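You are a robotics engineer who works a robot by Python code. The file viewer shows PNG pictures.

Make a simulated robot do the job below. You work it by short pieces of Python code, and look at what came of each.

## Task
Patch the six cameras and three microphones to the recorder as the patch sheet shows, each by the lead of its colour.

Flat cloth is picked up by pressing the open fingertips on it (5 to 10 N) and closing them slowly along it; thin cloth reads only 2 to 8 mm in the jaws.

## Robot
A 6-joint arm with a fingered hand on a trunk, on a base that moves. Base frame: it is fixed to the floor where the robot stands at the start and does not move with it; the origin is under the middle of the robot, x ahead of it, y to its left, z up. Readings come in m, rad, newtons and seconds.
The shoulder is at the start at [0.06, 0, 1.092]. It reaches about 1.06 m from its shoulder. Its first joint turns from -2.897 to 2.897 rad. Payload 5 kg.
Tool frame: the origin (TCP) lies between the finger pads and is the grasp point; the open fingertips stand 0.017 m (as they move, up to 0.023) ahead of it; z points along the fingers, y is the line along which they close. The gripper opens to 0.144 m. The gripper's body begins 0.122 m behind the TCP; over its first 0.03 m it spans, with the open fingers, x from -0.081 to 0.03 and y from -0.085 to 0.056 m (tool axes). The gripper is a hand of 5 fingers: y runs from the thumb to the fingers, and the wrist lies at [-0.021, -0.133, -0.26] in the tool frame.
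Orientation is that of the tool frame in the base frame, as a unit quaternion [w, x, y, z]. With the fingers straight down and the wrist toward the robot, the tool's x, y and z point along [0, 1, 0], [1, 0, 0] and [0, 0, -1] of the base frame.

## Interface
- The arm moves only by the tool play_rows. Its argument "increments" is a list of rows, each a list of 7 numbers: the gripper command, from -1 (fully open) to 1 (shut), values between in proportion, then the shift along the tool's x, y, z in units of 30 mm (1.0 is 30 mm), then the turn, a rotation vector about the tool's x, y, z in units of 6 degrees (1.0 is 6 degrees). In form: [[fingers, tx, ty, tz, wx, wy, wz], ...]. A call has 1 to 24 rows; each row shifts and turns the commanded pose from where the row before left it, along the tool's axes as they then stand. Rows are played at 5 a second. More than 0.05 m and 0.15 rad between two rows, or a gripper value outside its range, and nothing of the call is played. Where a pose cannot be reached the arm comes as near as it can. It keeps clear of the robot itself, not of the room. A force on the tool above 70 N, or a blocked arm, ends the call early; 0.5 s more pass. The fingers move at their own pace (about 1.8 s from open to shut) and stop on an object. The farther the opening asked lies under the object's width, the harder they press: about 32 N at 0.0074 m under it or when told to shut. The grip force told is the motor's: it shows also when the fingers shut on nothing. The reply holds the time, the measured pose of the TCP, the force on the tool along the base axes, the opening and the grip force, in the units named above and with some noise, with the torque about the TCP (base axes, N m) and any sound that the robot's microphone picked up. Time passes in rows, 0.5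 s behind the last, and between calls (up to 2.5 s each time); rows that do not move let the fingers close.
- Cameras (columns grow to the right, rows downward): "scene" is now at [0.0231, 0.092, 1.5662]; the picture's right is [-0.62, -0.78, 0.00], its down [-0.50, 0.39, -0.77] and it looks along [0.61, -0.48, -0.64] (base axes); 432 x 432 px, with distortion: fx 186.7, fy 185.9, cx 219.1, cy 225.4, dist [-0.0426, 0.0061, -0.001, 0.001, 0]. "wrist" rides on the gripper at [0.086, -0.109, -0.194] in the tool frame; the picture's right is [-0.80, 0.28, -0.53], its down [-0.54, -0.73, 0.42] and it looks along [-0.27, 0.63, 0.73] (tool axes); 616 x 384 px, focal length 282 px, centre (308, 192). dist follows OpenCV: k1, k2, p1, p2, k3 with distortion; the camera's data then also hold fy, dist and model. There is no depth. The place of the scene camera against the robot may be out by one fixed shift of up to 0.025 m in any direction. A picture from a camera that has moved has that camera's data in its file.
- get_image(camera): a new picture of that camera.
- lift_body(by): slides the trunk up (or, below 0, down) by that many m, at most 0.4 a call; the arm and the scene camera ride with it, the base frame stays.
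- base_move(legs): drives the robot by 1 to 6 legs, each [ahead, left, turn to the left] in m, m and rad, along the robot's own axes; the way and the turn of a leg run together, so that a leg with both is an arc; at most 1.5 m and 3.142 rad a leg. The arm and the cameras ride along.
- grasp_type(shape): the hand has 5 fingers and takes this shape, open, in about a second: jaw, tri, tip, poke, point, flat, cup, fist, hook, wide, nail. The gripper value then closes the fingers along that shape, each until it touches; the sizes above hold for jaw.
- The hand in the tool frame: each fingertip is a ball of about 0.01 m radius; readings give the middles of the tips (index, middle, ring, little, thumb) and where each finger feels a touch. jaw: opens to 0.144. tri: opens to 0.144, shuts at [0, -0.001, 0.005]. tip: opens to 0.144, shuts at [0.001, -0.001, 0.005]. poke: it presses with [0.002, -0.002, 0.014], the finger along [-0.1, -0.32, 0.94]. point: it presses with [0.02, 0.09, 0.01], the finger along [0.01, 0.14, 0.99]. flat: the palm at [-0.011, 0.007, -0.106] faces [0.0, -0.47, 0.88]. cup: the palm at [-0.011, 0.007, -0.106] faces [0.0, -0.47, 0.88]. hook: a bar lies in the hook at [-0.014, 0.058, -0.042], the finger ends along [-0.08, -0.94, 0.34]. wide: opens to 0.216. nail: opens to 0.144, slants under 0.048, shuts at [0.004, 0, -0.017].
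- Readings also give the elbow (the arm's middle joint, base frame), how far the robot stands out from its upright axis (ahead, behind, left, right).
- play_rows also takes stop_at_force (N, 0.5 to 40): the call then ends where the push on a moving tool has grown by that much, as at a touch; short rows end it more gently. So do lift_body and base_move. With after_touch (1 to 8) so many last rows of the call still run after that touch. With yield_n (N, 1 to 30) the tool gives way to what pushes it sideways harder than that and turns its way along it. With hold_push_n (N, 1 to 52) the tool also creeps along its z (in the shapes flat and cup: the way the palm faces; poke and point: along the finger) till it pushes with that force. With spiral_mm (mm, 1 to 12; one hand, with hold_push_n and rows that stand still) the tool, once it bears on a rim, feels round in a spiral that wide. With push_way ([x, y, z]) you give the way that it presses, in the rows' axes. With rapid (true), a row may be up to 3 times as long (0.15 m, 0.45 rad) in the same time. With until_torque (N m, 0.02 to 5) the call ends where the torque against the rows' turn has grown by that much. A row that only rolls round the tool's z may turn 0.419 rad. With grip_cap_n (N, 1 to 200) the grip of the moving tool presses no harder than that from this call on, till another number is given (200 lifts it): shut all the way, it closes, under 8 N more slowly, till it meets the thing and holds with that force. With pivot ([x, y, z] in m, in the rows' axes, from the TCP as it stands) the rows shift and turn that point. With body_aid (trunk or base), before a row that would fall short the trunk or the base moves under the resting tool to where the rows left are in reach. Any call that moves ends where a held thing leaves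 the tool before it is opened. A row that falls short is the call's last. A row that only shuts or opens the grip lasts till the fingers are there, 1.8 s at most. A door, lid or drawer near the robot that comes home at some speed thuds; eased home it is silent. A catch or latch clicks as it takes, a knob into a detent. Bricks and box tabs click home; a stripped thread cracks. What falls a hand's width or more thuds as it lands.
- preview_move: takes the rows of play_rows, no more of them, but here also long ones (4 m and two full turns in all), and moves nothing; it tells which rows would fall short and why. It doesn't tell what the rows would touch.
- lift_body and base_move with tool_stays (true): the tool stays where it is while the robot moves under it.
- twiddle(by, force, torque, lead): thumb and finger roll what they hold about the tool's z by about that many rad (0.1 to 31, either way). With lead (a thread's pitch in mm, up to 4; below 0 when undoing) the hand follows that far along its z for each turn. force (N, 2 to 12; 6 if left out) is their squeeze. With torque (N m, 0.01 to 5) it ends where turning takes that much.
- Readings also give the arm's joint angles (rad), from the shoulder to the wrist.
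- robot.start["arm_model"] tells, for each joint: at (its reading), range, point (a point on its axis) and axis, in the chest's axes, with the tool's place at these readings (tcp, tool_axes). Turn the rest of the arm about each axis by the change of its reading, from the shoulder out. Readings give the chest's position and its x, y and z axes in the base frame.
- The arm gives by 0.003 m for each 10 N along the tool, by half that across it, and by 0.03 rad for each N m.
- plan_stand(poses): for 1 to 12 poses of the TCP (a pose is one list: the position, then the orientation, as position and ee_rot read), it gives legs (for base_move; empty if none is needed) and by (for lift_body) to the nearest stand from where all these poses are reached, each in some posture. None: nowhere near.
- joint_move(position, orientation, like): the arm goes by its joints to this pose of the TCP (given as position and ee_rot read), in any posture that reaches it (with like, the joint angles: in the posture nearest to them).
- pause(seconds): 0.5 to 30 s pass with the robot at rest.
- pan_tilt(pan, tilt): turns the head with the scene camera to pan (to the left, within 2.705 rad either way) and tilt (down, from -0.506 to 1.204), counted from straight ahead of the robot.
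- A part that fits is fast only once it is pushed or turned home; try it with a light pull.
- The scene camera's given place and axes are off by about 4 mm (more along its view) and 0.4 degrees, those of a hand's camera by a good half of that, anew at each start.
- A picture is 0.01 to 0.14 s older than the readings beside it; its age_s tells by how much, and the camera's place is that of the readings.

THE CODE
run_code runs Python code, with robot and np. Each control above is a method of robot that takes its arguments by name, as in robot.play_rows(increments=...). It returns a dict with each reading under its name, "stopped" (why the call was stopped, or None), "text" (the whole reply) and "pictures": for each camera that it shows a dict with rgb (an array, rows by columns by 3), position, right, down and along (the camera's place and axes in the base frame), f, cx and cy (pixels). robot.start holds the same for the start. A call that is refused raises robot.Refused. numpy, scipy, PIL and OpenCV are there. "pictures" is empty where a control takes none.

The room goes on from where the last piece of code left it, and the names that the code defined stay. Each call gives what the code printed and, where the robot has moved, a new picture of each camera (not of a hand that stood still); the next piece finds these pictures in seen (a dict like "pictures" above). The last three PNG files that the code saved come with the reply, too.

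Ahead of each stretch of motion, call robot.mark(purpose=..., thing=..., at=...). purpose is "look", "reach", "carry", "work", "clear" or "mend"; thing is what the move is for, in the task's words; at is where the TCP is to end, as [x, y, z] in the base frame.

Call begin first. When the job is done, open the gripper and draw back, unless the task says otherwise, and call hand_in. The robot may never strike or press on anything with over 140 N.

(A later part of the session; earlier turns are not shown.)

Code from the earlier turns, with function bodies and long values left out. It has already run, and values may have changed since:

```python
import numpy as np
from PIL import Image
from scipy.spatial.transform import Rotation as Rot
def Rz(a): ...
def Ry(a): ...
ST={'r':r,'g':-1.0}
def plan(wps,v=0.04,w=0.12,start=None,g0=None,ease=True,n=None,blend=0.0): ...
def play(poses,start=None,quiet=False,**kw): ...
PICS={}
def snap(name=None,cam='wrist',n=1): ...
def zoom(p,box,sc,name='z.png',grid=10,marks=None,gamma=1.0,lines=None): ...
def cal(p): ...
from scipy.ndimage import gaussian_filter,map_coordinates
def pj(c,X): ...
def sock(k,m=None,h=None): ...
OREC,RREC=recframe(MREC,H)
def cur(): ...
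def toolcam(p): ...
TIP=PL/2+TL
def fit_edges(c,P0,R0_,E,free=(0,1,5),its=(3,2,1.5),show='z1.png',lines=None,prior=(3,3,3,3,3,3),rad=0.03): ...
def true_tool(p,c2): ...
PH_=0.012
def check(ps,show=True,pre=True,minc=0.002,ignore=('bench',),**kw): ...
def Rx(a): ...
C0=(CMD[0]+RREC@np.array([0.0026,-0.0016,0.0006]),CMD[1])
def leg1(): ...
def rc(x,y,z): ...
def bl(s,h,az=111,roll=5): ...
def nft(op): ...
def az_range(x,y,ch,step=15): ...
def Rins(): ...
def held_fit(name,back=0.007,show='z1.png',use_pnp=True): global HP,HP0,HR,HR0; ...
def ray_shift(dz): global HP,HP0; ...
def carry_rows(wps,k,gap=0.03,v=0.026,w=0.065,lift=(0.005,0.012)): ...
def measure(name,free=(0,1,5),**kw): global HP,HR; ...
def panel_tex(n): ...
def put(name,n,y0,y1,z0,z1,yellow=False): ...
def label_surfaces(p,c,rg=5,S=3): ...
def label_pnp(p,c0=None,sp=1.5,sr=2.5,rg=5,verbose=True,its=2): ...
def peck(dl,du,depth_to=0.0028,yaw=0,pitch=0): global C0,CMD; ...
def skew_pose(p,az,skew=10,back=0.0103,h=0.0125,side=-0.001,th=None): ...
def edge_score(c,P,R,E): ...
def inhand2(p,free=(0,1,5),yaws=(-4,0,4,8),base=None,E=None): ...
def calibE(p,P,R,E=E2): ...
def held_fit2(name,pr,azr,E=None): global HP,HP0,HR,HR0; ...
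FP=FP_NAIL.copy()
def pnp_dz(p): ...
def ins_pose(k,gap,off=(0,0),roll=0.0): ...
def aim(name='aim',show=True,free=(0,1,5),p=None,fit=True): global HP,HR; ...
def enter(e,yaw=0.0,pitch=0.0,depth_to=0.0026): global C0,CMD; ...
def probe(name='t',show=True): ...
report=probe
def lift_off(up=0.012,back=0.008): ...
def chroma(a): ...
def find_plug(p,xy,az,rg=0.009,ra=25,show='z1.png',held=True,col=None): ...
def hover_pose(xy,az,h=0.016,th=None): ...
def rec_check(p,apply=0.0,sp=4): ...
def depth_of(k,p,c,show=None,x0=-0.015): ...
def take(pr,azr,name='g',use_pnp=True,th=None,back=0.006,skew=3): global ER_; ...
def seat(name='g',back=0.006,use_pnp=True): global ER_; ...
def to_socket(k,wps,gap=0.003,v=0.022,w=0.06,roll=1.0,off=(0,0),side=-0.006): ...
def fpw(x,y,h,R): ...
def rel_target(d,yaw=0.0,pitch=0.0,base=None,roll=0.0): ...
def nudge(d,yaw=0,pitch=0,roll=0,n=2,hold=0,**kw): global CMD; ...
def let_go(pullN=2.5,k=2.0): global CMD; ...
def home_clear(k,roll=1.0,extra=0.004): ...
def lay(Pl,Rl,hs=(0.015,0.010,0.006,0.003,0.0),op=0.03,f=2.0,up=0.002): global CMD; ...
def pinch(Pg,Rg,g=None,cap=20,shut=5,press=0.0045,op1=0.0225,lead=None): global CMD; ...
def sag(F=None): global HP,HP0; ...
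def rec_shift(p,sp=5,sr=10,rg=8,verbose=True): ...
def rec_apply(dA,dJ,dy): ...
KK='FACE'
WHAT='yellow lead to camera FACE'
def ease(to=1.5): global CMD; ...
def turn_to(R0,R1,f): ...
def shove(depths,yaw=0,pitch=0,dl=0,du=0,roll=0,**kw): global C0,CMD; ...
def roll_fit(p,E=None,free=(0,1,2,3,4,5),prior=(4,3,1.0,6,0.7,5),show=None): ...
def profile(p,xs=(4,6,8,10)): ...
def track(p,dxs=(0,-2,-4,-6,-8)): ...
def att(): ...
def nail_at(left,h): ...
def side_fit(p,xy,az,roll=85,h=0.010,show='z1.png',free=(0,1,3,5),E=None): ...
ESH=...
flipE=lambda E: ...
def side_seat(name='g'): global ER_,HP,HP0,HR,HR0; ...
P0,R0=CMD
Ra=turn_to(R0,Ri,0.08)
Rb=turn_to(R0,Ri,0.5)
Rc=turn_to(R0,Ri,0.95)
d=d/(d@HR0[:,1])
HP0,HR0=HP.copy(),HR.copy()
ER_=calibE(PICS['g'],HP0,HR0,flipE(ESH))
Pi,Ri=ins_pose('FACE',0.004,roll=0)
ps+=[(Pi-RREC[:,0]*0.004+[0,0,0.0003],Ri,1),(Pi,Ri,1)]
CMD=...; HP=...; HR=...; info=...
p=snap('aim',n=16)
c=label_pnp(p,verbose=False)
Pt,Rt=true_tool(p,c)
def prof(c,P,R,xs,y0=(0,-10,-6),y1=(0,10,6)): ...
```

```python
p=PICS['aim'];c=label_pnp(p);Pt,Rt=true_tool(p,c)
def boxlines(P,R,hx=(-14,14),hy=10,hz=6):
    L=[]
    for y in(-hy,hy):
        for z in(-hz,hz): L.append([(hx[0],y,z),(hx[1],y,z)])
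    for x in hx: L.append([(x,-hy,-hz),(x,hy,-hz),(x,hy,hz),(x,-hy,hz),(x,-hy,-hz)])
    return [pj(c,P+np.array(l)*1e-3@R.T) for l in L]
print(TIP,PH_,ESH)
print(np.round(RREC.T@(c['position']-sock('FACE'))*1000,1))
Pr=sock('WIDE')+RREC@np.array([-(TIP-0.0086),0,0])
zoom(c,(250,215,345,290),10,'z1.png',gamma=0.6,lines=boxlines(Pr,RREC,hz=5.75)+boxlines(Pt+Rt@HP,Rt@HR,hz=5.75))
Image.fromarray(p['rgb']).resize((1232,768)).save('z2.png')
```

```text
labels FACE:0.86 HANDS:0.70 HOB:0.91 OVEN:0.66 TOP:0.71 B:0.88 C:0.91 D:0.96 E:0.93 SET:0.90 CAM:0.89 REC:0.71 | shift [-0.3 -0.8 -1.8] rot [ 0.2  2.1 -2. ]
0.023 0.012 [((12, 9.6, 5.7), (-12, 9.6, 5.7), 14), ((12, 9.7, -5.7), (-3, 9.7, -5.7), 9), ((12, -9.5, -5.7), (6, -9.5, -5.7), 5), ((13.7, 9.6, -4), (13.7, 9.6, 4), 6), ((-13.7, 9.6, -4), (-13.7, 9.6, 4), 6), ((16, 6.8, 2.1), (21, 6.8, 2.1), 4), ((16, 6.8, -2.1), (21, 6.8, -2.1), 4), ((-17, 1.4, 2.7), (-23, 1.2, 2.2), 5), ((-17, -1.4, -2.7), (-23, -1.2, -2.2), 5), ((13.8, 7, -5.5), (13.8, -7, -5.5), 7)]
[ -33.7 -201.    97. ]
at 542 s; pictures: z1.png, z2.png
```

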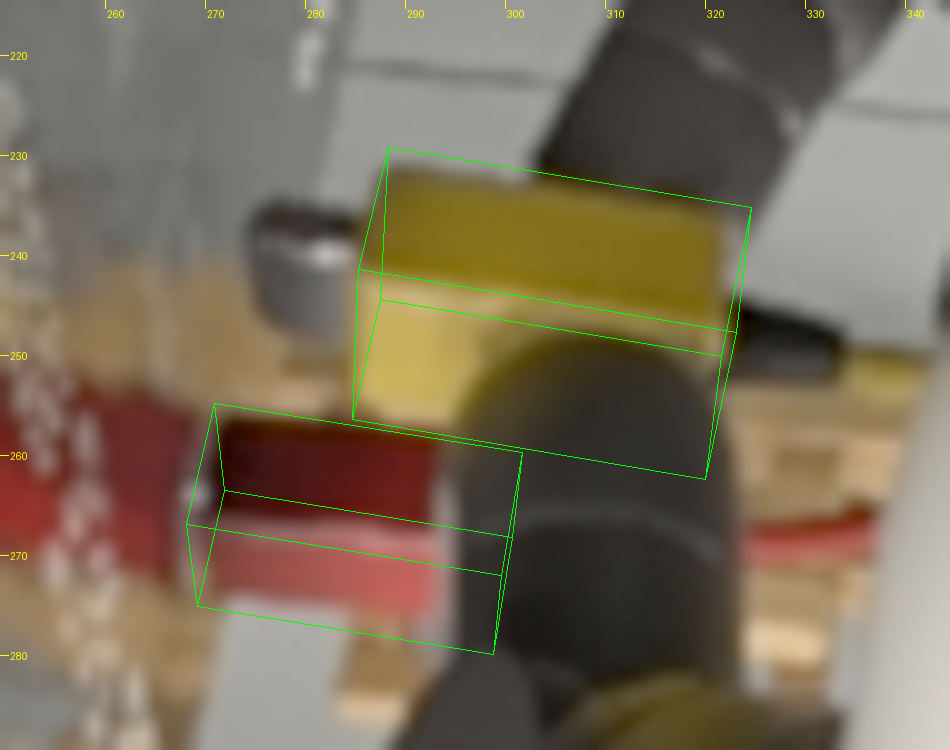

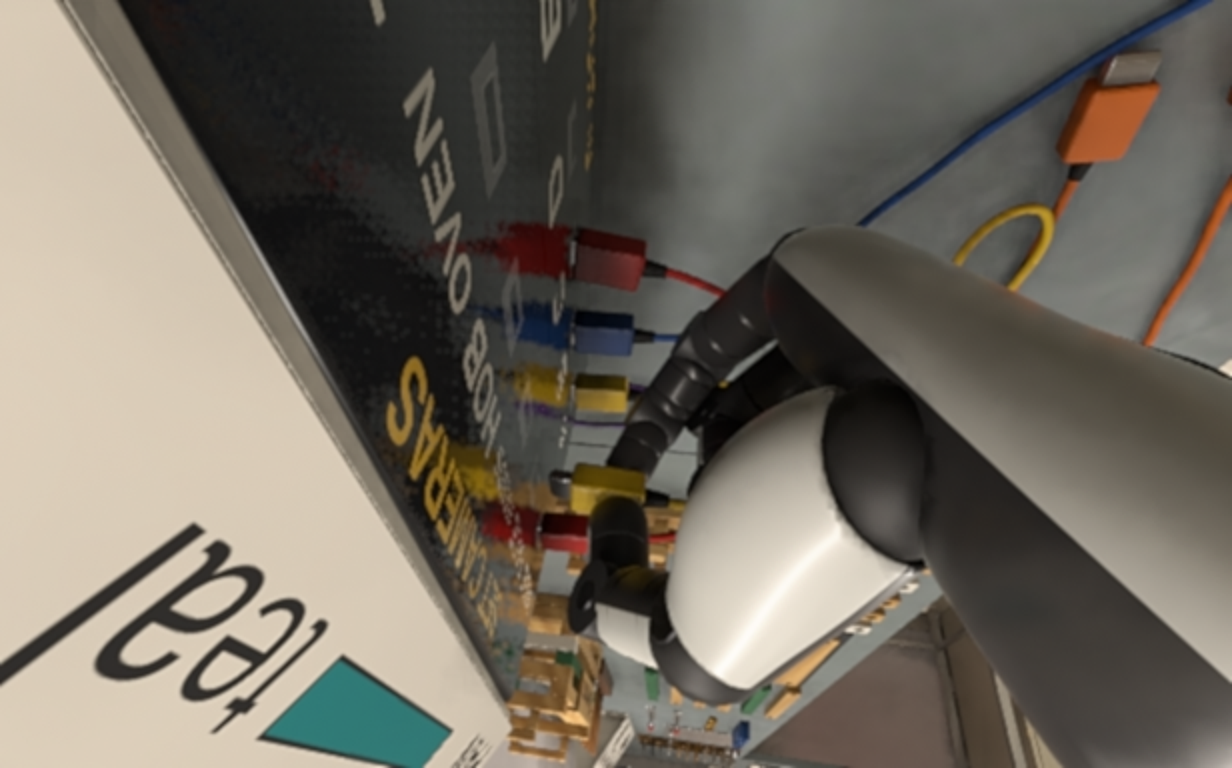

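```python
L=[]
for k in ('A','B','C','WIDE'): L+=boxlines(sock(k)+RREC@np.array([-(TIP-0.0086),0,0]),RREC,hz=5.75)
zoom(c,(250,105,345,215),9,'z1.png',gamma=0.6,lines=L)
s=snap('s','scene',n=4)
uv=pj(s,sock('FACE'))[0] if 'dist' not in s else pj(s,sock('FACE'))[0]
print(uv)
zoom(s,(int(uv[0])-50,int(uv[1])-40,int(uv[0])+50,int(uv[1])+50),9,'z2.png',gamma=0.7)
```

```text
[198.23734336 159.62896798]
at 542 s; pictures: z1.png, z2.png
```

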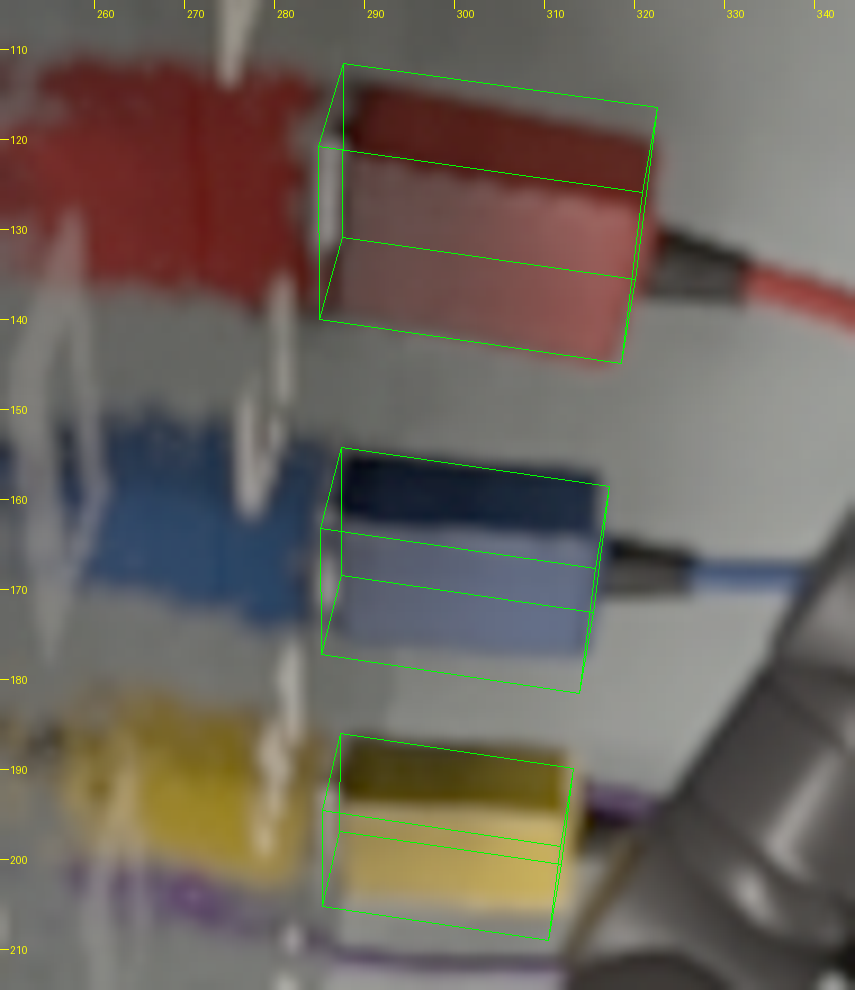

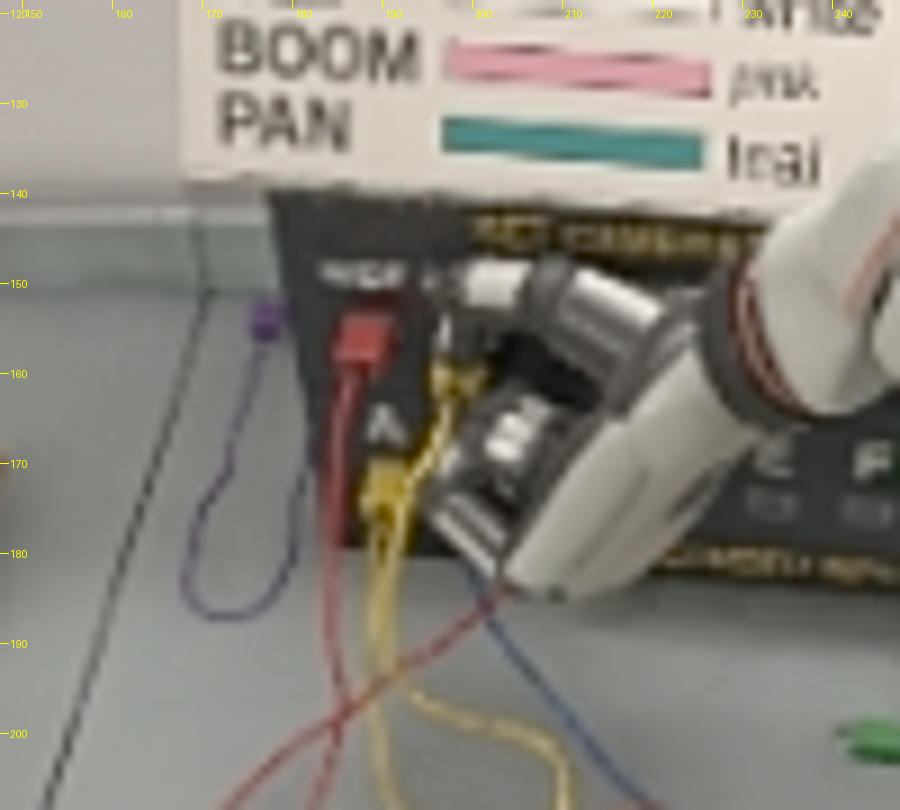

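```python
robot.mark(purpose='carry',thing=WHAT,at=(CMD[0]+RREC@np.array([0.003,0.001,0])).tolist())
r=nudge([2.5,0.8,0.0],roll=-7,n=4,hold=2)
e,ang=aim(fit=False)
Pn,Rn=roll_fit(PICS['aim'],free=(0,2,3,4),prior=(3,3,3,6,3,3),show='z1.png')
```

```text
grip 8.8 0.005 [[0.0039, 0.0066, -0.0153], None, None, None, [0.0042, -0.0058, -0.0174]]
tip [-3.9  0.2  0.7] ang [1.8 0.2 0.2] | by reading [-4.2 -0.4  1.9] | by cmd [-2.7  0.8  1.5] F [ 0.  -0.5 -0.3] op 0.005 thumb x 0.0029
  fit [-1.2 -0.1  2.4] [14.  -0.9 -0.1] {0: -0.45, 1: 0.05, 3: 0.19, 4: 0.08, 5: -0.2, 6: -0.71, 7: 0.14, 8: 0.96, 9: 0.45} 27.4
at 543 s; pictures: scene, wrist, z2.png, z1.png
```

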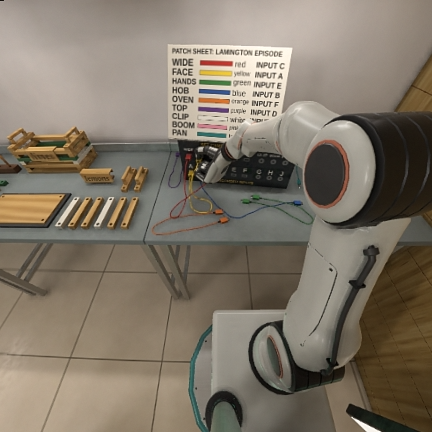

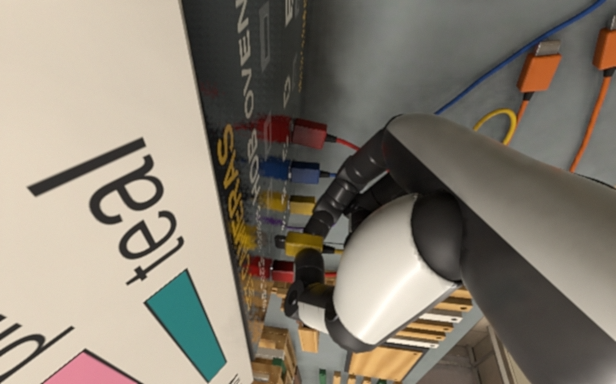

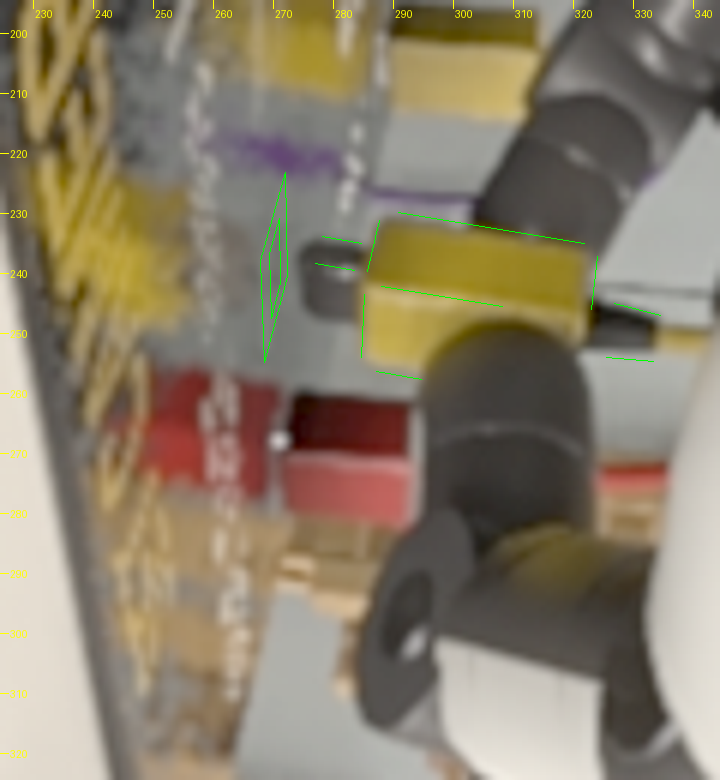

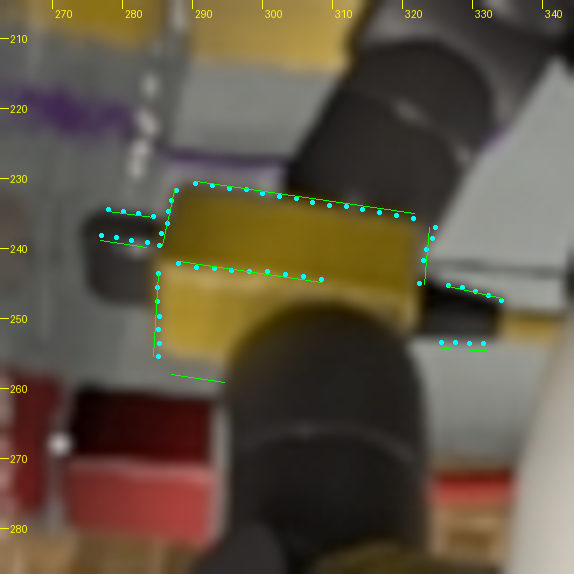

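```python
def probe2(name='t',show=True):
    r=ST['r'];F=RREC.T@np.array(r.get('mean force',r['ft_force']));p=snap(name,n=6);c0=toolcam(p);best=[]
    for dx in (0,-2,-4,-6):
        Pn,Rn,info=fit_edges(c0,HP+HR[:,0]*dx*1e-3,HR,ER_,free=(0,2,3,4),show=None,its=(2,1.5),prior=(6,)*6);best.append((edge_score(c0,Pn,Rn,ER_),Pn,Rn))
    sc,Pn,Rn=max(best,key=lambda b:b[0])
    c=label_pnp(p,verbose=False);Pt,Rt=true_tool(p,c);e=RREC.T@(Pt+Rt@(Pn+Rn[:,0]*TIP)-sock(KK))*1000
    Pw,Rw=cur();t=Pn+Rn[:,0]*TIP;fr=RREC.T@(Pw+Rw@t-sock(KK))*1000
    print('F',np.round(F,1),'tip',np.round(e,1),'read',np.round(fr,1),'ang',np.round(np.degrees(Rot.from_matrix(RREC.T@Rt@Rn).as_rotvec()),1),'| slip',np.round(HR.T@(Pn-HP)*1000,1),np.round(np.degrees(Rot.from_matrix(HR.T@Rn).as_rotvec()),1),f'({sc:.0f})','T',np.round(RREC.T@np.array(r['ft_torque']),2),[l for l in r['text'].split('\n') if 'heard' in l],(r['stopped'] or '')[:30])
    if show:
        X=sock(KK);q=lambda a,b:pj(c,X+RREC@np.array([0,a,b]))[0]
        zoom(p,(240,210,345,290),8,'z1.png',gamma=0.5,marks=[q(a,0) for a in(-.0074,.0074)])
    return dict(F=F,e=e)
probe1=probe;probe=probe2
print(report)
report=lambda: probe()
o=enter(np.array([-3.9,0.0,0.9])*1e-3)
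```

```text
<function probe at 0x7f64df55aac0>
F [-6.3 -1.4  0.5] tip [ 0.  -1.  -0.1] read [ 0.1 -0.8  1.8] ang [-9.5 -2.9  0.1] | slip [-0.8  0.  -0.3] [-11.1  -3.3  -0. ] (38) T [ 0.03 -0.07 -0.07] []
at 545 s; pictures: scene, wrist, z1.png
```

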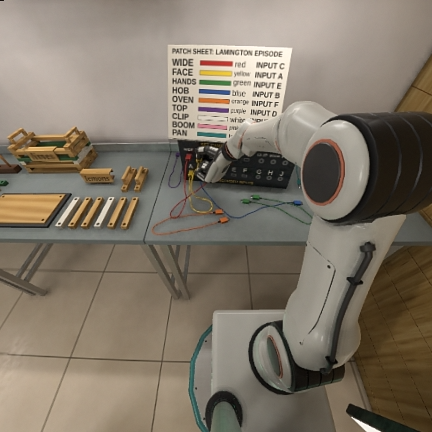

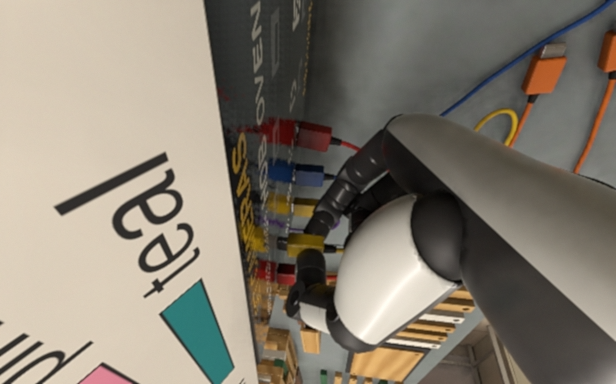

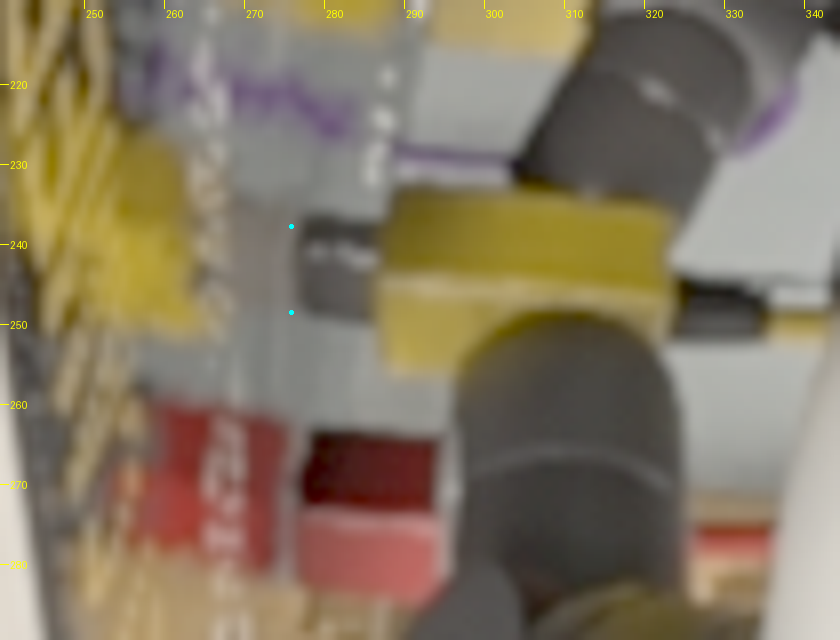

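```python
r=ST['r'];print(r['text'])
T=r['touch'];mid=(np.array(T[0])+np.array(T[4]))/2
p=PICS['t'];c0=toolcam(p)
Pn,Rn,info=fit_edges(c0,HP,HR@Rx(np.radians(-8)),ER_,free=(0,2,3,4),show='z1.png',its=(2,1.5),prior=(6,)*6)
print('mid in plug',np.round(Rn.T@(mid-Pn)*1000,1),'touch',np.round(Rn.T@(np.array(T[0])-Pn)*1000,1),np.round(Rn.T@(np.array(T[4])-Pn)*1000,1))
print('tips',np.round(Rn.T@(np.array(r['fingertips'][0])-Pn)*1000,1),np.round(Rn.T@(np.array(r['fingertips'][4])-Pn)*1000,1))
c=label_pnp(p);Pt,Rt=true_tool(p,c);Pw,Rw=cur()
for nm,(P_,R_) in dict(pnp=(Pt,Rt),read=(Pw,Rw),cmd=CMD).items():
    print(nm,'mid',np.round(RREC.T@(P_+R_@mid-sock(KK))*1000,1),'tip',np.round(RREC.T@(P_+R_@(Pn+Rn[:,0]*TIP)-sock(KK))*1000,1),'ang',np.round(np.degrees(Rot.from_matrix(RREC.T@R_@Rn).as_rotvec()),1))
print(np.round(RREC.T@Rw,3))
print(np.round(RREC.T@Rw@(np.array(T[4])-np.array(T[0]))*1000,1))
```

```text
t: 544.8
position: [0.9217, -0.1901, 0.9903]
ee_rot: [-0.599, 0.653, -0.374, 0.272]
ft_force: [-6.4, 2.0, 0.9]
mean force: [-6.26, 1.37, 0.46]
ft_torque: [0.0, -0.08, -0.07]
opening: 0.0051
finger_force: 19.8
shape: nail
fingertips: [[0.0035, 0.0126, -0.0145], [-0.0118, -0.0031, -0.0831], [-0.0367, -0.0061, -0.0924], [-0.0521, -0.0079, -0.0999], [0.0018, -0.0148, -0.0196]]
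touch: [[0.0018, 0.0059, -0.0118], -, -, -, [0.0041, -0.0073, -0.0138]]
joint angles: [-0.148, 0.269, 0.0, 1.784, 0.703, 0.855, 1.593]
elbow: [0.3438, -0.268, 1.3155]
joints allow a turn about the tool's z of: [3.142, -0.524]
trunk travel left (down, up): [-0.394, 0.196]
robot x, y, heading: [0.1551, -0.2347, -0.295]
stands out: [0.73, 0.319, 0.319, 0.319]
chest position: [0.1573, -0.2313, 0.9845]
chest axes: [[0.9566, -0.2914, -0.0005], [0.2914, 0.9566, -0.0007], [0.0007, 0.0005, 1.0]]
head pan, tilt: [0.002, 0.901]
stops so far: 1
mid in plug [-3.7  2.2 -1.2] touch [-5.5  4.2 -7.4] [-1.9  0.1  5. ]
tips [ -6.7   1.7 -14.3] [-5.3 -4.6 12.8]
labels HOB:0.88 OVEN:0.72 C:0.81 D:0.87 E:0.83 SET:0.77 CAM:0.87 REC:0.82 | shift [ 0.4 -0.2 -1.9] rot [ 0.2  1.4 -3.6]
pnp mid [-26.7   0.7  -3. ] tip [-0.  -1.  -0.1] ang [-9.9 -2.8  0.3]
read mid [-26.6   1.   -1.1] tip [-0.  -0.8  1.8] ang [-9.9 -2.6  0.1]
cmd mid [-23.8   2.7  -1.3] tip [2.8 1.  1.5] ang [-10.   -2.6   0.2]
[[ 0.859 -0.149  0.49 ]
 [-0.504 -0.073  0.861]
 [-0.093 -0.986 -0.137]]
[ 3.  -1.9 13.1]
at 545 s; pictures: z1.png
```

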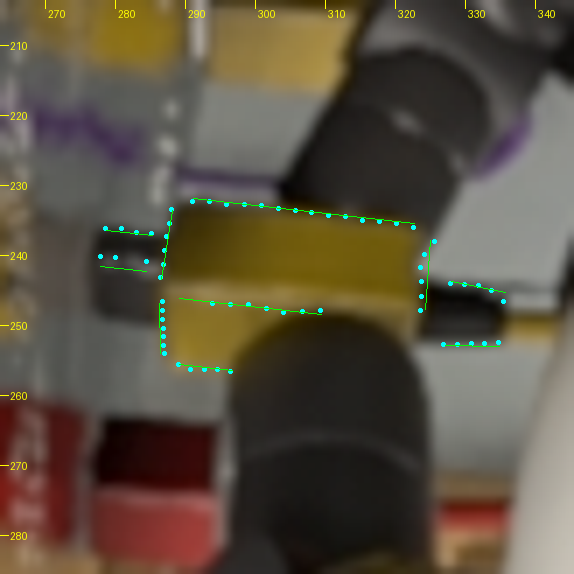

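```python
def slide(seq,**kw):
    """seq of (depth, dl, du, yaw, pitch, roll) against C0; C0 takes the last"""
    global CMD,C0
    B0=C0;ps=[]
    for s in seq:
        s=list(s)+[0]*(6-len(s));C0=rel_target([0,s[1]*1e-3,s[2]*1e-3],np.radians(s[3]),np.radians(s[4]),B0,np.radians(s[5]));ps.append((C0[0]+RREC[:,0]*s[0]*1e-3,C0[1],1))
    r=play(ps,start=CMD,quiet=True,**kw);CMD=ps[-1][:2] if not r['stopped'] else cur();o=report();o['snap']='snap' in r['text']
    print('   grip',r['finger_force'],r['opening'],r['fingertips'][0],r['fingertips'][4]);return o
o=slide([(0.8,0,0),(0.4,0.6,-0.3),(0.6,1.2,-0.6),(1.2,1.6,-0.8),(2.0,1.6,-0.8),(2.0,1.6,-0.8),(2.0,1.6,-0.8)])
```

```text
F [-4.7 -0.6  0.2] tip [-0.4  0.5 -1.2] read [0.7 1.2 1.3] ang [-9.  -1.   0.1] | slip [-0.7  0.  -0.5] [-10.8  -1.3  -0. ] (36) T [-0.01 -0.02 -0.07] [] 
   grip 19.9 0.005 [0.0035, 0.0126, -0.0145] [0.0018, -0.0148, -0.0196]
at 546 s; pictures: scene, wrist, z1.png
```

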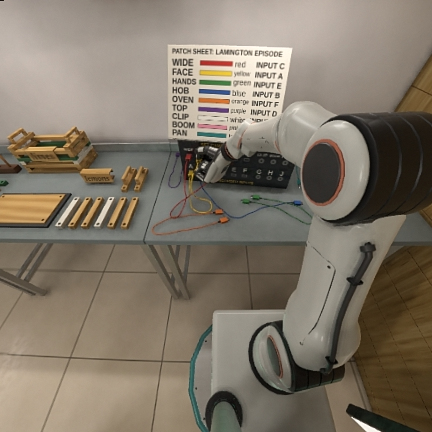

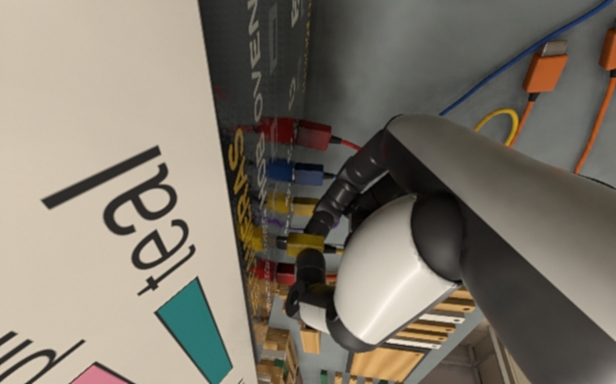

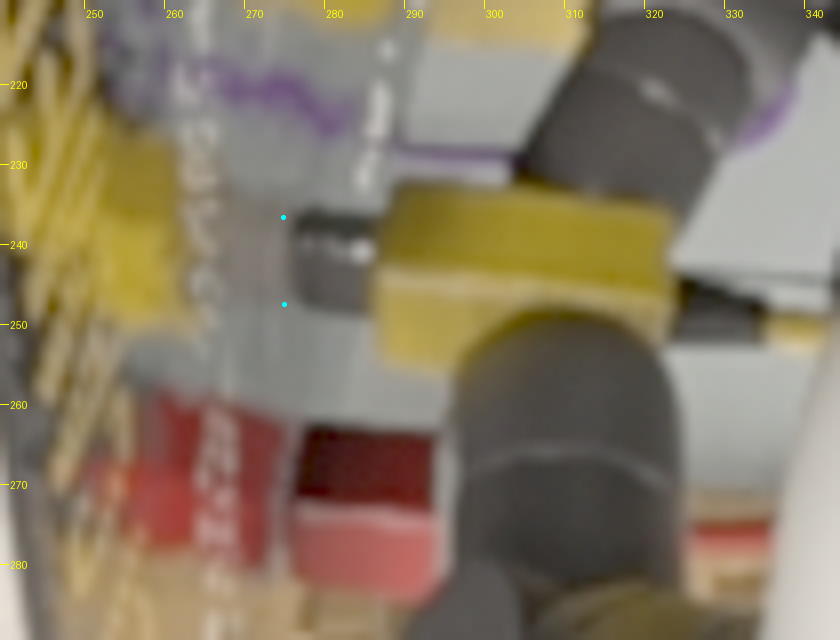

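```python
def prof(p,c,P,R,xs=(7,9,11),n=161):
    """profile across the plug, in mm normal to the line of sight"""
    out=[];lin=(p['rgb']/255.)**2.2
    for x in xs:
        Q=P+R[:,0]*x*1e-3;v=Q-c['position'];v/=np.linalg.norm(v);n_=np.cross(v,R[:,0]);n_/=np.linalg.norm(n_)
        if n_@R[:,2]<0: n_=-n_
        s=np.linspace(-16,16,n);uv=pj(c,Q+s[:,None]*n_*1e-3)
        out.append(np.stack([map_coordinates(p['rgb'][...,k].astype(float),[uv[:,1],uv[:,0]],order=3) for k in range(3)],1))
    phi=np.degrees(np.arctan2(n_@R[:,1],n_@R[:,2]))
    return s,np.mean(out,0),phi
def edges3(s,A):
    ch=A-A.mean(1,keepdims=True);m=ch[np.abs(s)<5].mean(0);m/=np.linalg.norm(m);a=ch@m
    def cross(side):
        ins=a[(s*side>4)&(s*side<6.5)].mean();out=a[(s*side>12)&(s*side<13.5)].mean();h=(ins+out)/2
        idx=np.where(s*side>4)[0][::side];
        for i,j in zip(idx[:-1],idx[1:]):
            if a[i]>=h>a[j]: return s[i]+(s[j]-s[i])*(a[i]-h)/(a[i]-a[j])
        return np.nan
    L=A.mean(1);g=np.gradient(L);w=np.abs(s)<5;mid=s[w][np.argmax(g[w])]
    return cross(-1),mid,cross(1)
for nm in ('aim','t'):
    p=PICS[nm];c=label_pnp(p,verbose=False);Pt,Rt=true_tool(p,c)
    for k in ('held','WIDE','A','B','C'):
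        P,R=(Pt+Rt@HP,RREC) if k=='held' else (sock(k)+RREC@np.array([-(TIP-0.0086),0,0]),RREC)
        s,A,phi=prof(p,c,P,R,xs=(8,9.5,11) if k=='held' else (2,5,8));a,m,b=edges3(s,A);f=np.radians(phi)
        print(nm,k,'phi',round(phi,1),'side %.1f (%.1f) top %.1f (%.1f) total %.1f (%.1f)'%(m-a,12*np.cos(f),b-m,20*np.sin(f),b-a,12*np.cos(f)+20*np.sin(f)),'centre %.1f'%((a+b)/2))
```

```text
aim held phi 33.0 side 8.6 (10.1) top 9.4 (10.9) total 18.0 (21.0) centre -0.4
aim WIDE phi 27.5 side 8.4 (10.6) top 9.0 (9.2) total 17.4 (19.9) centre -0.7
aim A phi 40.7 side 5.6 (9.1) top 12.6 (13.1) total 18.2 (22.1) centre -0.7
aim B phi 47.4 side 5.5 (8.1) top 13.9 (14.7) total 19.5 (22.8) centre -0.6
aim C phi 55.7 side 6.0 (6.8) top 15.3 (16.5) total 21.3 (23.3) centre 0.4
t held phi 33.1 side 8.8 (10.1) top 8.9 (10.9) total 17.7 (21.0) centre -0.1
t WIDE phi 27.2 side 8.3 (10.7) top 8.8 (9.1) total 17.1 (19.8) centre -0.8
t A phi 40.5 side 6.2 (9.1) top 12.5 (13.0) total 18.7 (22.1) centre -1.1
t B phi 47.2 side 5.7 (8.2) top 13.6 (14.7) total 19.3 (22.8) centre -0.8
t C phi 55.6 side 6.4 (6.8) top 15.1 (16.5) total 21.5 (23.3) centre 0.3
at 546 s; pictures: none, as the robot has not moved
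```

```python
print([k for k in PICS][-12:])
ims=[]
for nm in ('g','aim','t'):
    p=PICS[nm];c=toolcam(p)
    s,A,phi=prof(p,c,HP,HR0,xs=(8,9.5,11));a,m,b=edges3(s,A)
    s,A,_=prof(p,c,HP,HR0,xs=(17,19,21));L=A.mean(1)
    print(nm,'phi(HR0)',round(phi,1),'side %.1f top %.1f total %.1f centre %.1f'%(m-a,b-m,b-a,(a+b)/2))
    ims.append(zoom(p,(268,222,340,266),12,None,gamma=0.6))
im=Image.new('RGB',(ims[0].width,ims[0].height*3))
for i,x in enumerate(ims): im.paste(x,(0,i*x.height))
im.save('z1.png')
Pw,Rw=cur();print('HR0 vs slot',np.round(np.degrees(Rot.from_matrix(RREC.T@Rw@HR0).as_rotvec()),1))
```

```text
['tp3', 'tp4', 'tp5', 'rb5', 'rb6', 'rb7', 'B_in', 'h', 'g', 't2', 't3', 's']
g phi(HR0) 26.3 side 6.8 top 11.6 total 18.5 centre -1.8
aim phi(HR0) 26.3 side 8.6 top 9.3 total 18.0 centre -0.4
t phi(HR0) 26.3 side 8.8 top 8.9 total 17.7 centre -0.2
HR0 vs slot [-6.8 -0.1 -0.1]
at 546 s; pictures: z1.png
```

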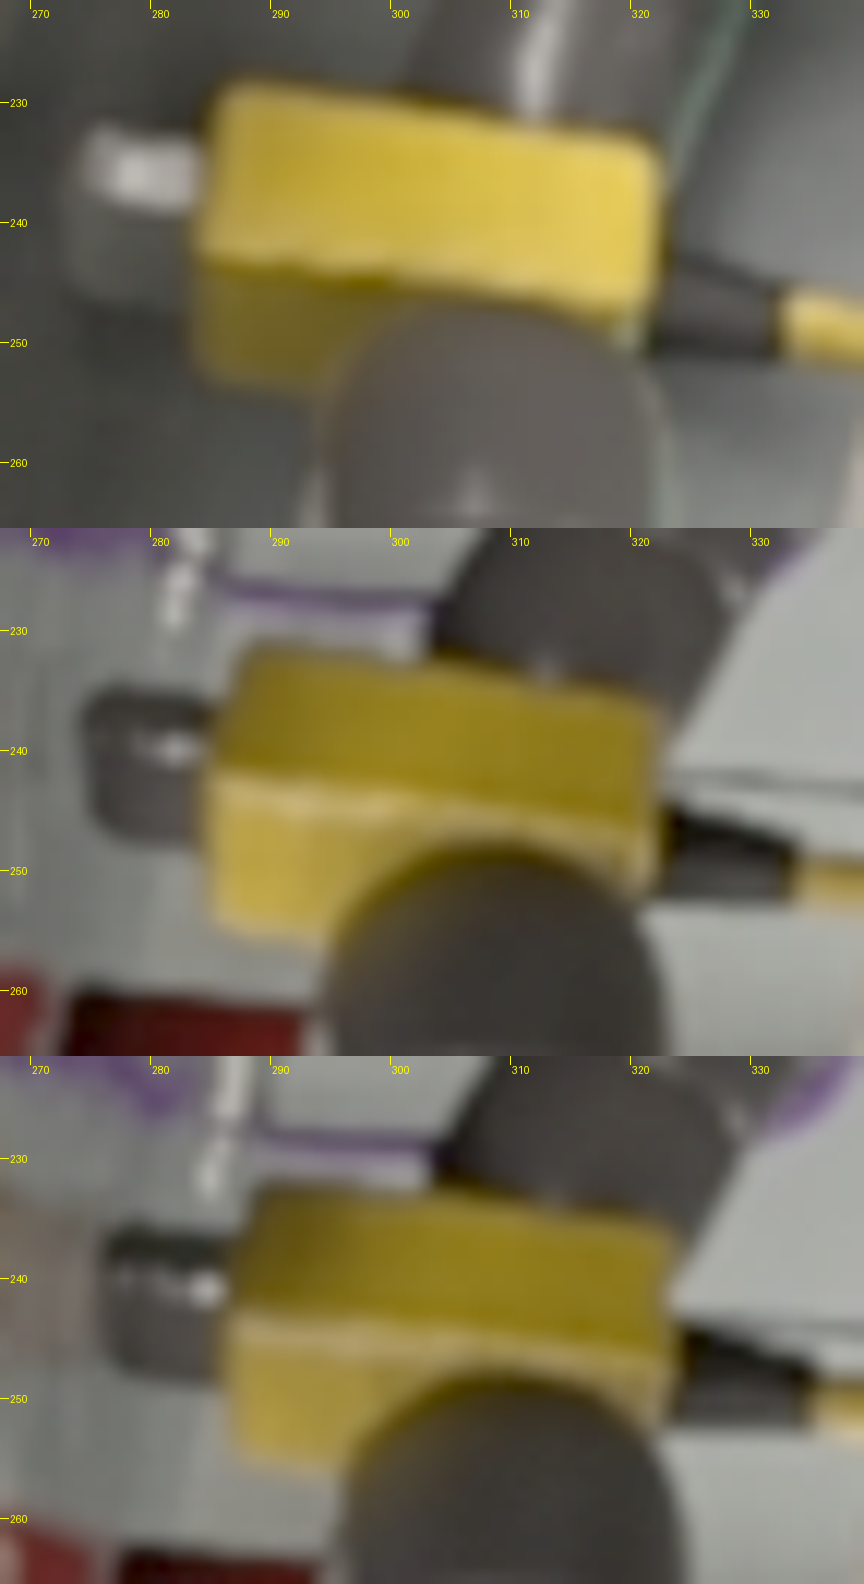

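```python
r=ST['r'];p=PICS['t'];c0=toolcam(p)
mb=(np.array(r['fingertips'][0])+np.array(r['fingertips'][4]))/2
print('FP',FP,'HP0',HP0,'HP',HP,'HP-HP0',np.round(HR0.T@(HP-HP0)*1000,1))
for nm,P in (('HP0',HP0),('HP',HP)): print(nm,'ball mid',np.round(HR0.T@(mb-P)*1000,1),'index',np.round(HR0.T@(np.array(r['fingertips'][0])-P)*1000,1),'thumb',np.round(HR0.T@(np.array(r['fingertips'][4])-P)*1000,1))
for nm in('g','aim','t'):
    p=PICS[nm];c0=toolcam(p);out=[]
    for xs in((8,9.5,11),):
        s,A,phi=prof(p,c0,HP0,HR0,xs=xs);a,m,b=edges3(s,A);out.append(round((a+b)/2,2))
    print(nm,out,phi)
print(ST.keys())
c=label_pnp(PICS['t']);Pt,Rt=true_tool(PICS['t'],c);Pw,Rw=cur()
print('pnp',np.round(RREC.T@(Pt+Rt@(HP0+HR0[:,0]*TIP)-sock(KK))*1000,1),'read',np.round(RREC.T@(Pw+Rw@(HP0+HR0[:,0]*TIP)-sock(KK))*1000,1))
```

```text
FP [ 0.003  -0.0005 -0.017 ] HP0 [ 0.00892098 -0.00178052 -0.01178993] HP [ 0.00758879 -0.00330848 -0.01245407] HP-HP0 [-1.2 -0.   1.7]
HP0 ball mid [-8.1 -1.5  0.5] index [ -8.1   0.9 -13.3] thumb [-8.  -3.9 14.2]
HP ball mid [-6.8 -1.5 -1.3] index [ -6.9   0.9 -15. ] thumb [-6.7 -3.9 12.5]
g [np.float64(-0.33)] 26.65643782343057
aim [np.float64(1.2)] 26.65643782343057
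t [np.float64(1.46)] 26.65643782343057
dict_keys(['r', 'g'])
labels HOB:0.88 OVEN:0.70 C:0.80 D:0.89 E:0.87 SET:0.81 CAM:0.87 REC:0.76 | shift [-0.7 -0.7 -2.4] rot [ 0.6  1.5 -3.8]
pnp [ 1.5  0.3 -2.8] read [ 2.7  1.  -0.3]
at 546 s; pictures: none, as the robot has not moved
```

```python
HR=HR0@Ry(np.radians(-1.5))@Rx(np.radians(-1.0));HP=HP0+HR0@np.array([-1.9,1.5,1.25])*1e-3
ER_old=ER_;ER_=calibE(PICS['t'],HP,HR)
o=slide([(0.0,0,0,0,0.3,1.5),(-0.8,-0.8,0.3,0,0.7,4.5),(-0.6,-1.6,0.5,0,1.2,7),(0.4,-1.9,0.6,0,1.5,7.8),(1.2,-1.9,0.6,0,1.5,7.8),(2.0,-1.9,0.6,0,1.5,7.8),(2.0,-1.9,0.6,0,1.5,7.8),(2.0,-1.9,0.6,0,1.5,7.8)])
```

```text
F [-3.7  0.1 -0.2] tip [-1.1  0.8 -1.3] read [-0.4  1.4  1.9] ang [1.  1.6 0.2] | slip [-1.5  0.   0.5] [ 1.1  1.7 -0. ] (27) T [-0.01  0.   -0.04] [] 
   grip 20.3 0.004 [0.0035, 0.0126, -0.0145] [0.0012, -0.0152, -0.0181]
at 549 s; pictures: scene, wrist, z1.png
```

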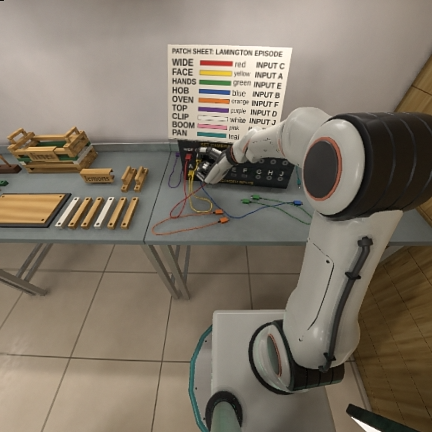

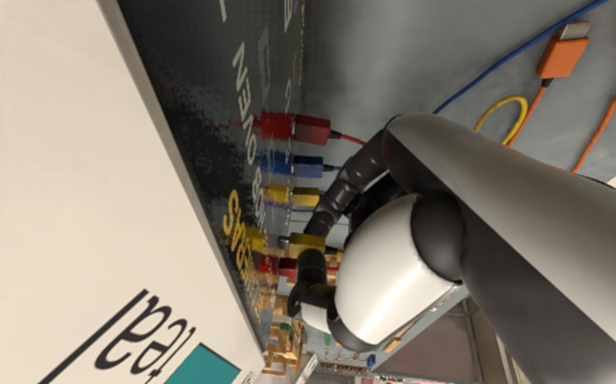

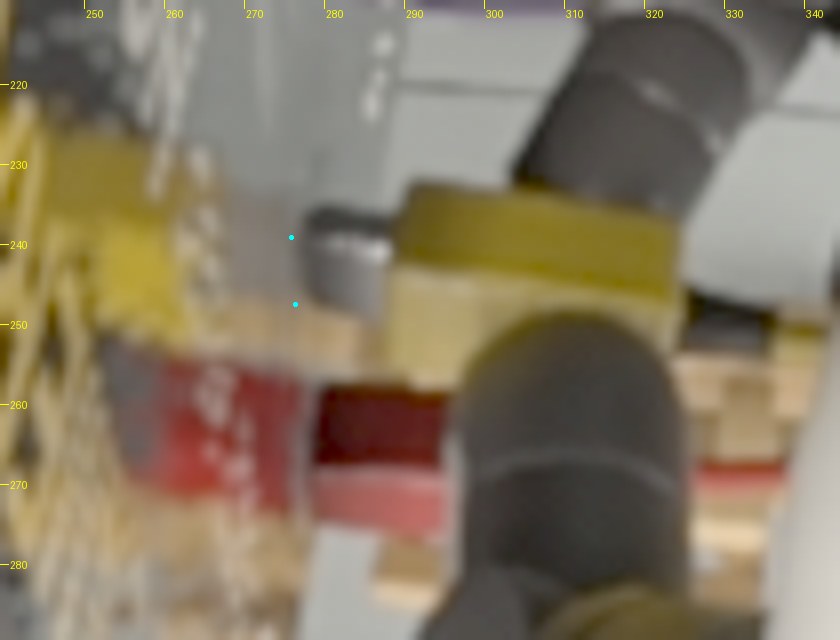

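```python
s=snap('s','scene',n=16);cs=cal(s);c=cs
Pw,Rw=cur();p=PICS['t']
Pn=HP+HR@np.array([-1.5,0,0.5])*1e-3
L=boxlines(Pw+Rw@Pn,Rw@HR,hz=5.75)
for k in ('A','WIDE'): L+=boxlines(sock(k)+RREC@np.array([-(TIP-0.0086),0,0]),RREC,hz=5.75)
zoom(cs,(178,143,212,180),24,'z1.png',gamma=0.8,lines=L,grid=5)
zoom(cs,(178,143,212,180),24,'z2.png',gamma=0.8,grid=5)
print(np.round(RREC.T@(cs['position']-sock('FACE')),3))
print(ST['r']['text'])
```

```text
[-0.692 -0.174  0.429]
t: 548.4
position: [0.9222, -0.1895, 0.9924]
ee_rot: [0.648, -0.607, 0.382, -0.257]
ft_force: [-2.8, 1.2, -0.5]
mean force: [-3.33, 1.68, -0.2]
ft_torque: [-0.01, 0.01, -0.04]
opening: 0.004
finger_force: 20.3
shape: nail
fingertips: [[0.0035, 0.0126, -0.0145], [-0.0118, -0.0031, -0.0831], [-0.0367, -0.0061, -0.0924], [-0.0521, -0.0079, -0.0999], [0.0012, -0.0152, -0.0181]]
touch: [[0.001, 0.0062, -0.0109], -, -, -, [-0.0005, -0.0066, -0.0141]]
joint angles: [-0.108, 0.291, 0.0, 1.815, 0.897, 0.922, 1.421]
elbow: [0.3508, -0.2733, 1.3136]
joints allow a turn about the tool's z of: [3.142, -0.524]
trunk travel left (down, up): [-0.394, 0.196]
robot x, y, heading: [0.1552, -0.2348, -0.297]
stands out: [0.73, 0.319, 0.319, 0.319]
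chest position: [0.1577, -0.2314, 0.9845]
chest axes: [[0.9565, -0.2916, -0.0009], [0.2916, 0.9565, -0.0007], [0.0011, 0.0004, 1.0]]
head pan, tilt: [0.002, 0.901]
stops so far: 1
at 549 s; pictures: z1.png, z2.png
```

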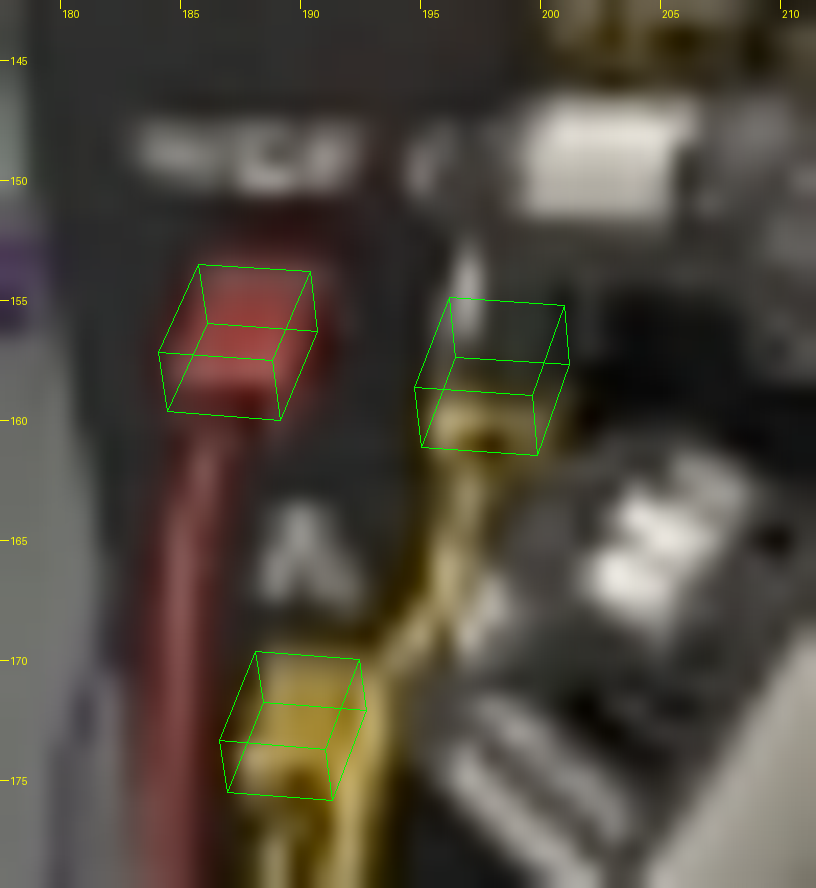

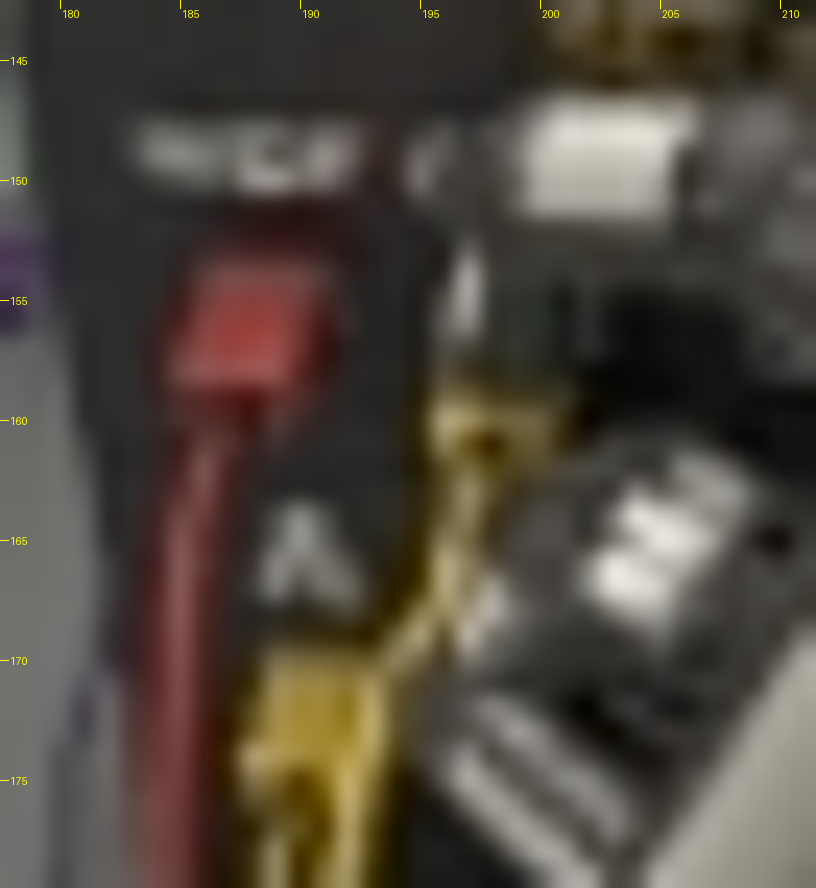

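```python
g_=robot.get_image(camera='wrist');print({k:v for k,v in g_.items() if k!='pictures'})
r=ST['r'];Pw,Rw=cur()
a,b=np.array(r['fingertips'][0]),np.array(r['fingertips'][4]);n=RREC.T@Rw@(b-a);print('line in rec',np.round(n*1000,1),'roll',np.degrees(np.arctan2(-n[1],n[2])),'pitch',np.degrees(np.arctan2(n[0],n[2])))
print('ball mid',np.round(RREC.T@(Pw+Rw@(a+b)/2-sock(KK))*1000,1),'cmd',np.round(RREC.T@(CMD[0]+CMD[1]@(a+b)/2-sock(KK))*1000,1))
p=snap('t',n=16)
ims=[zoom(p,(268,222,340,266),12,None,gamma=1.0),zoom(p,(520,10,616,90),9,None)]
im=Image.new('RGB',(864,ims[0].height+ims[1].height));im.paste(ims[0],(0,0));im.paste(ims[1],(0,ims[0].height));im.save('z1.png')
```

```text
{'stopped': None, 'text': 'taken', 'taken': ''}
line in rec [ 1.1 -3.7 27.9] roll 7.650627018274457 pitch 2.328939461322626
ball mid [-27.9  -0.8   1.6] cmd [-26.5  -0.2   0.1]
at 549 s; pictures: z1.png
```

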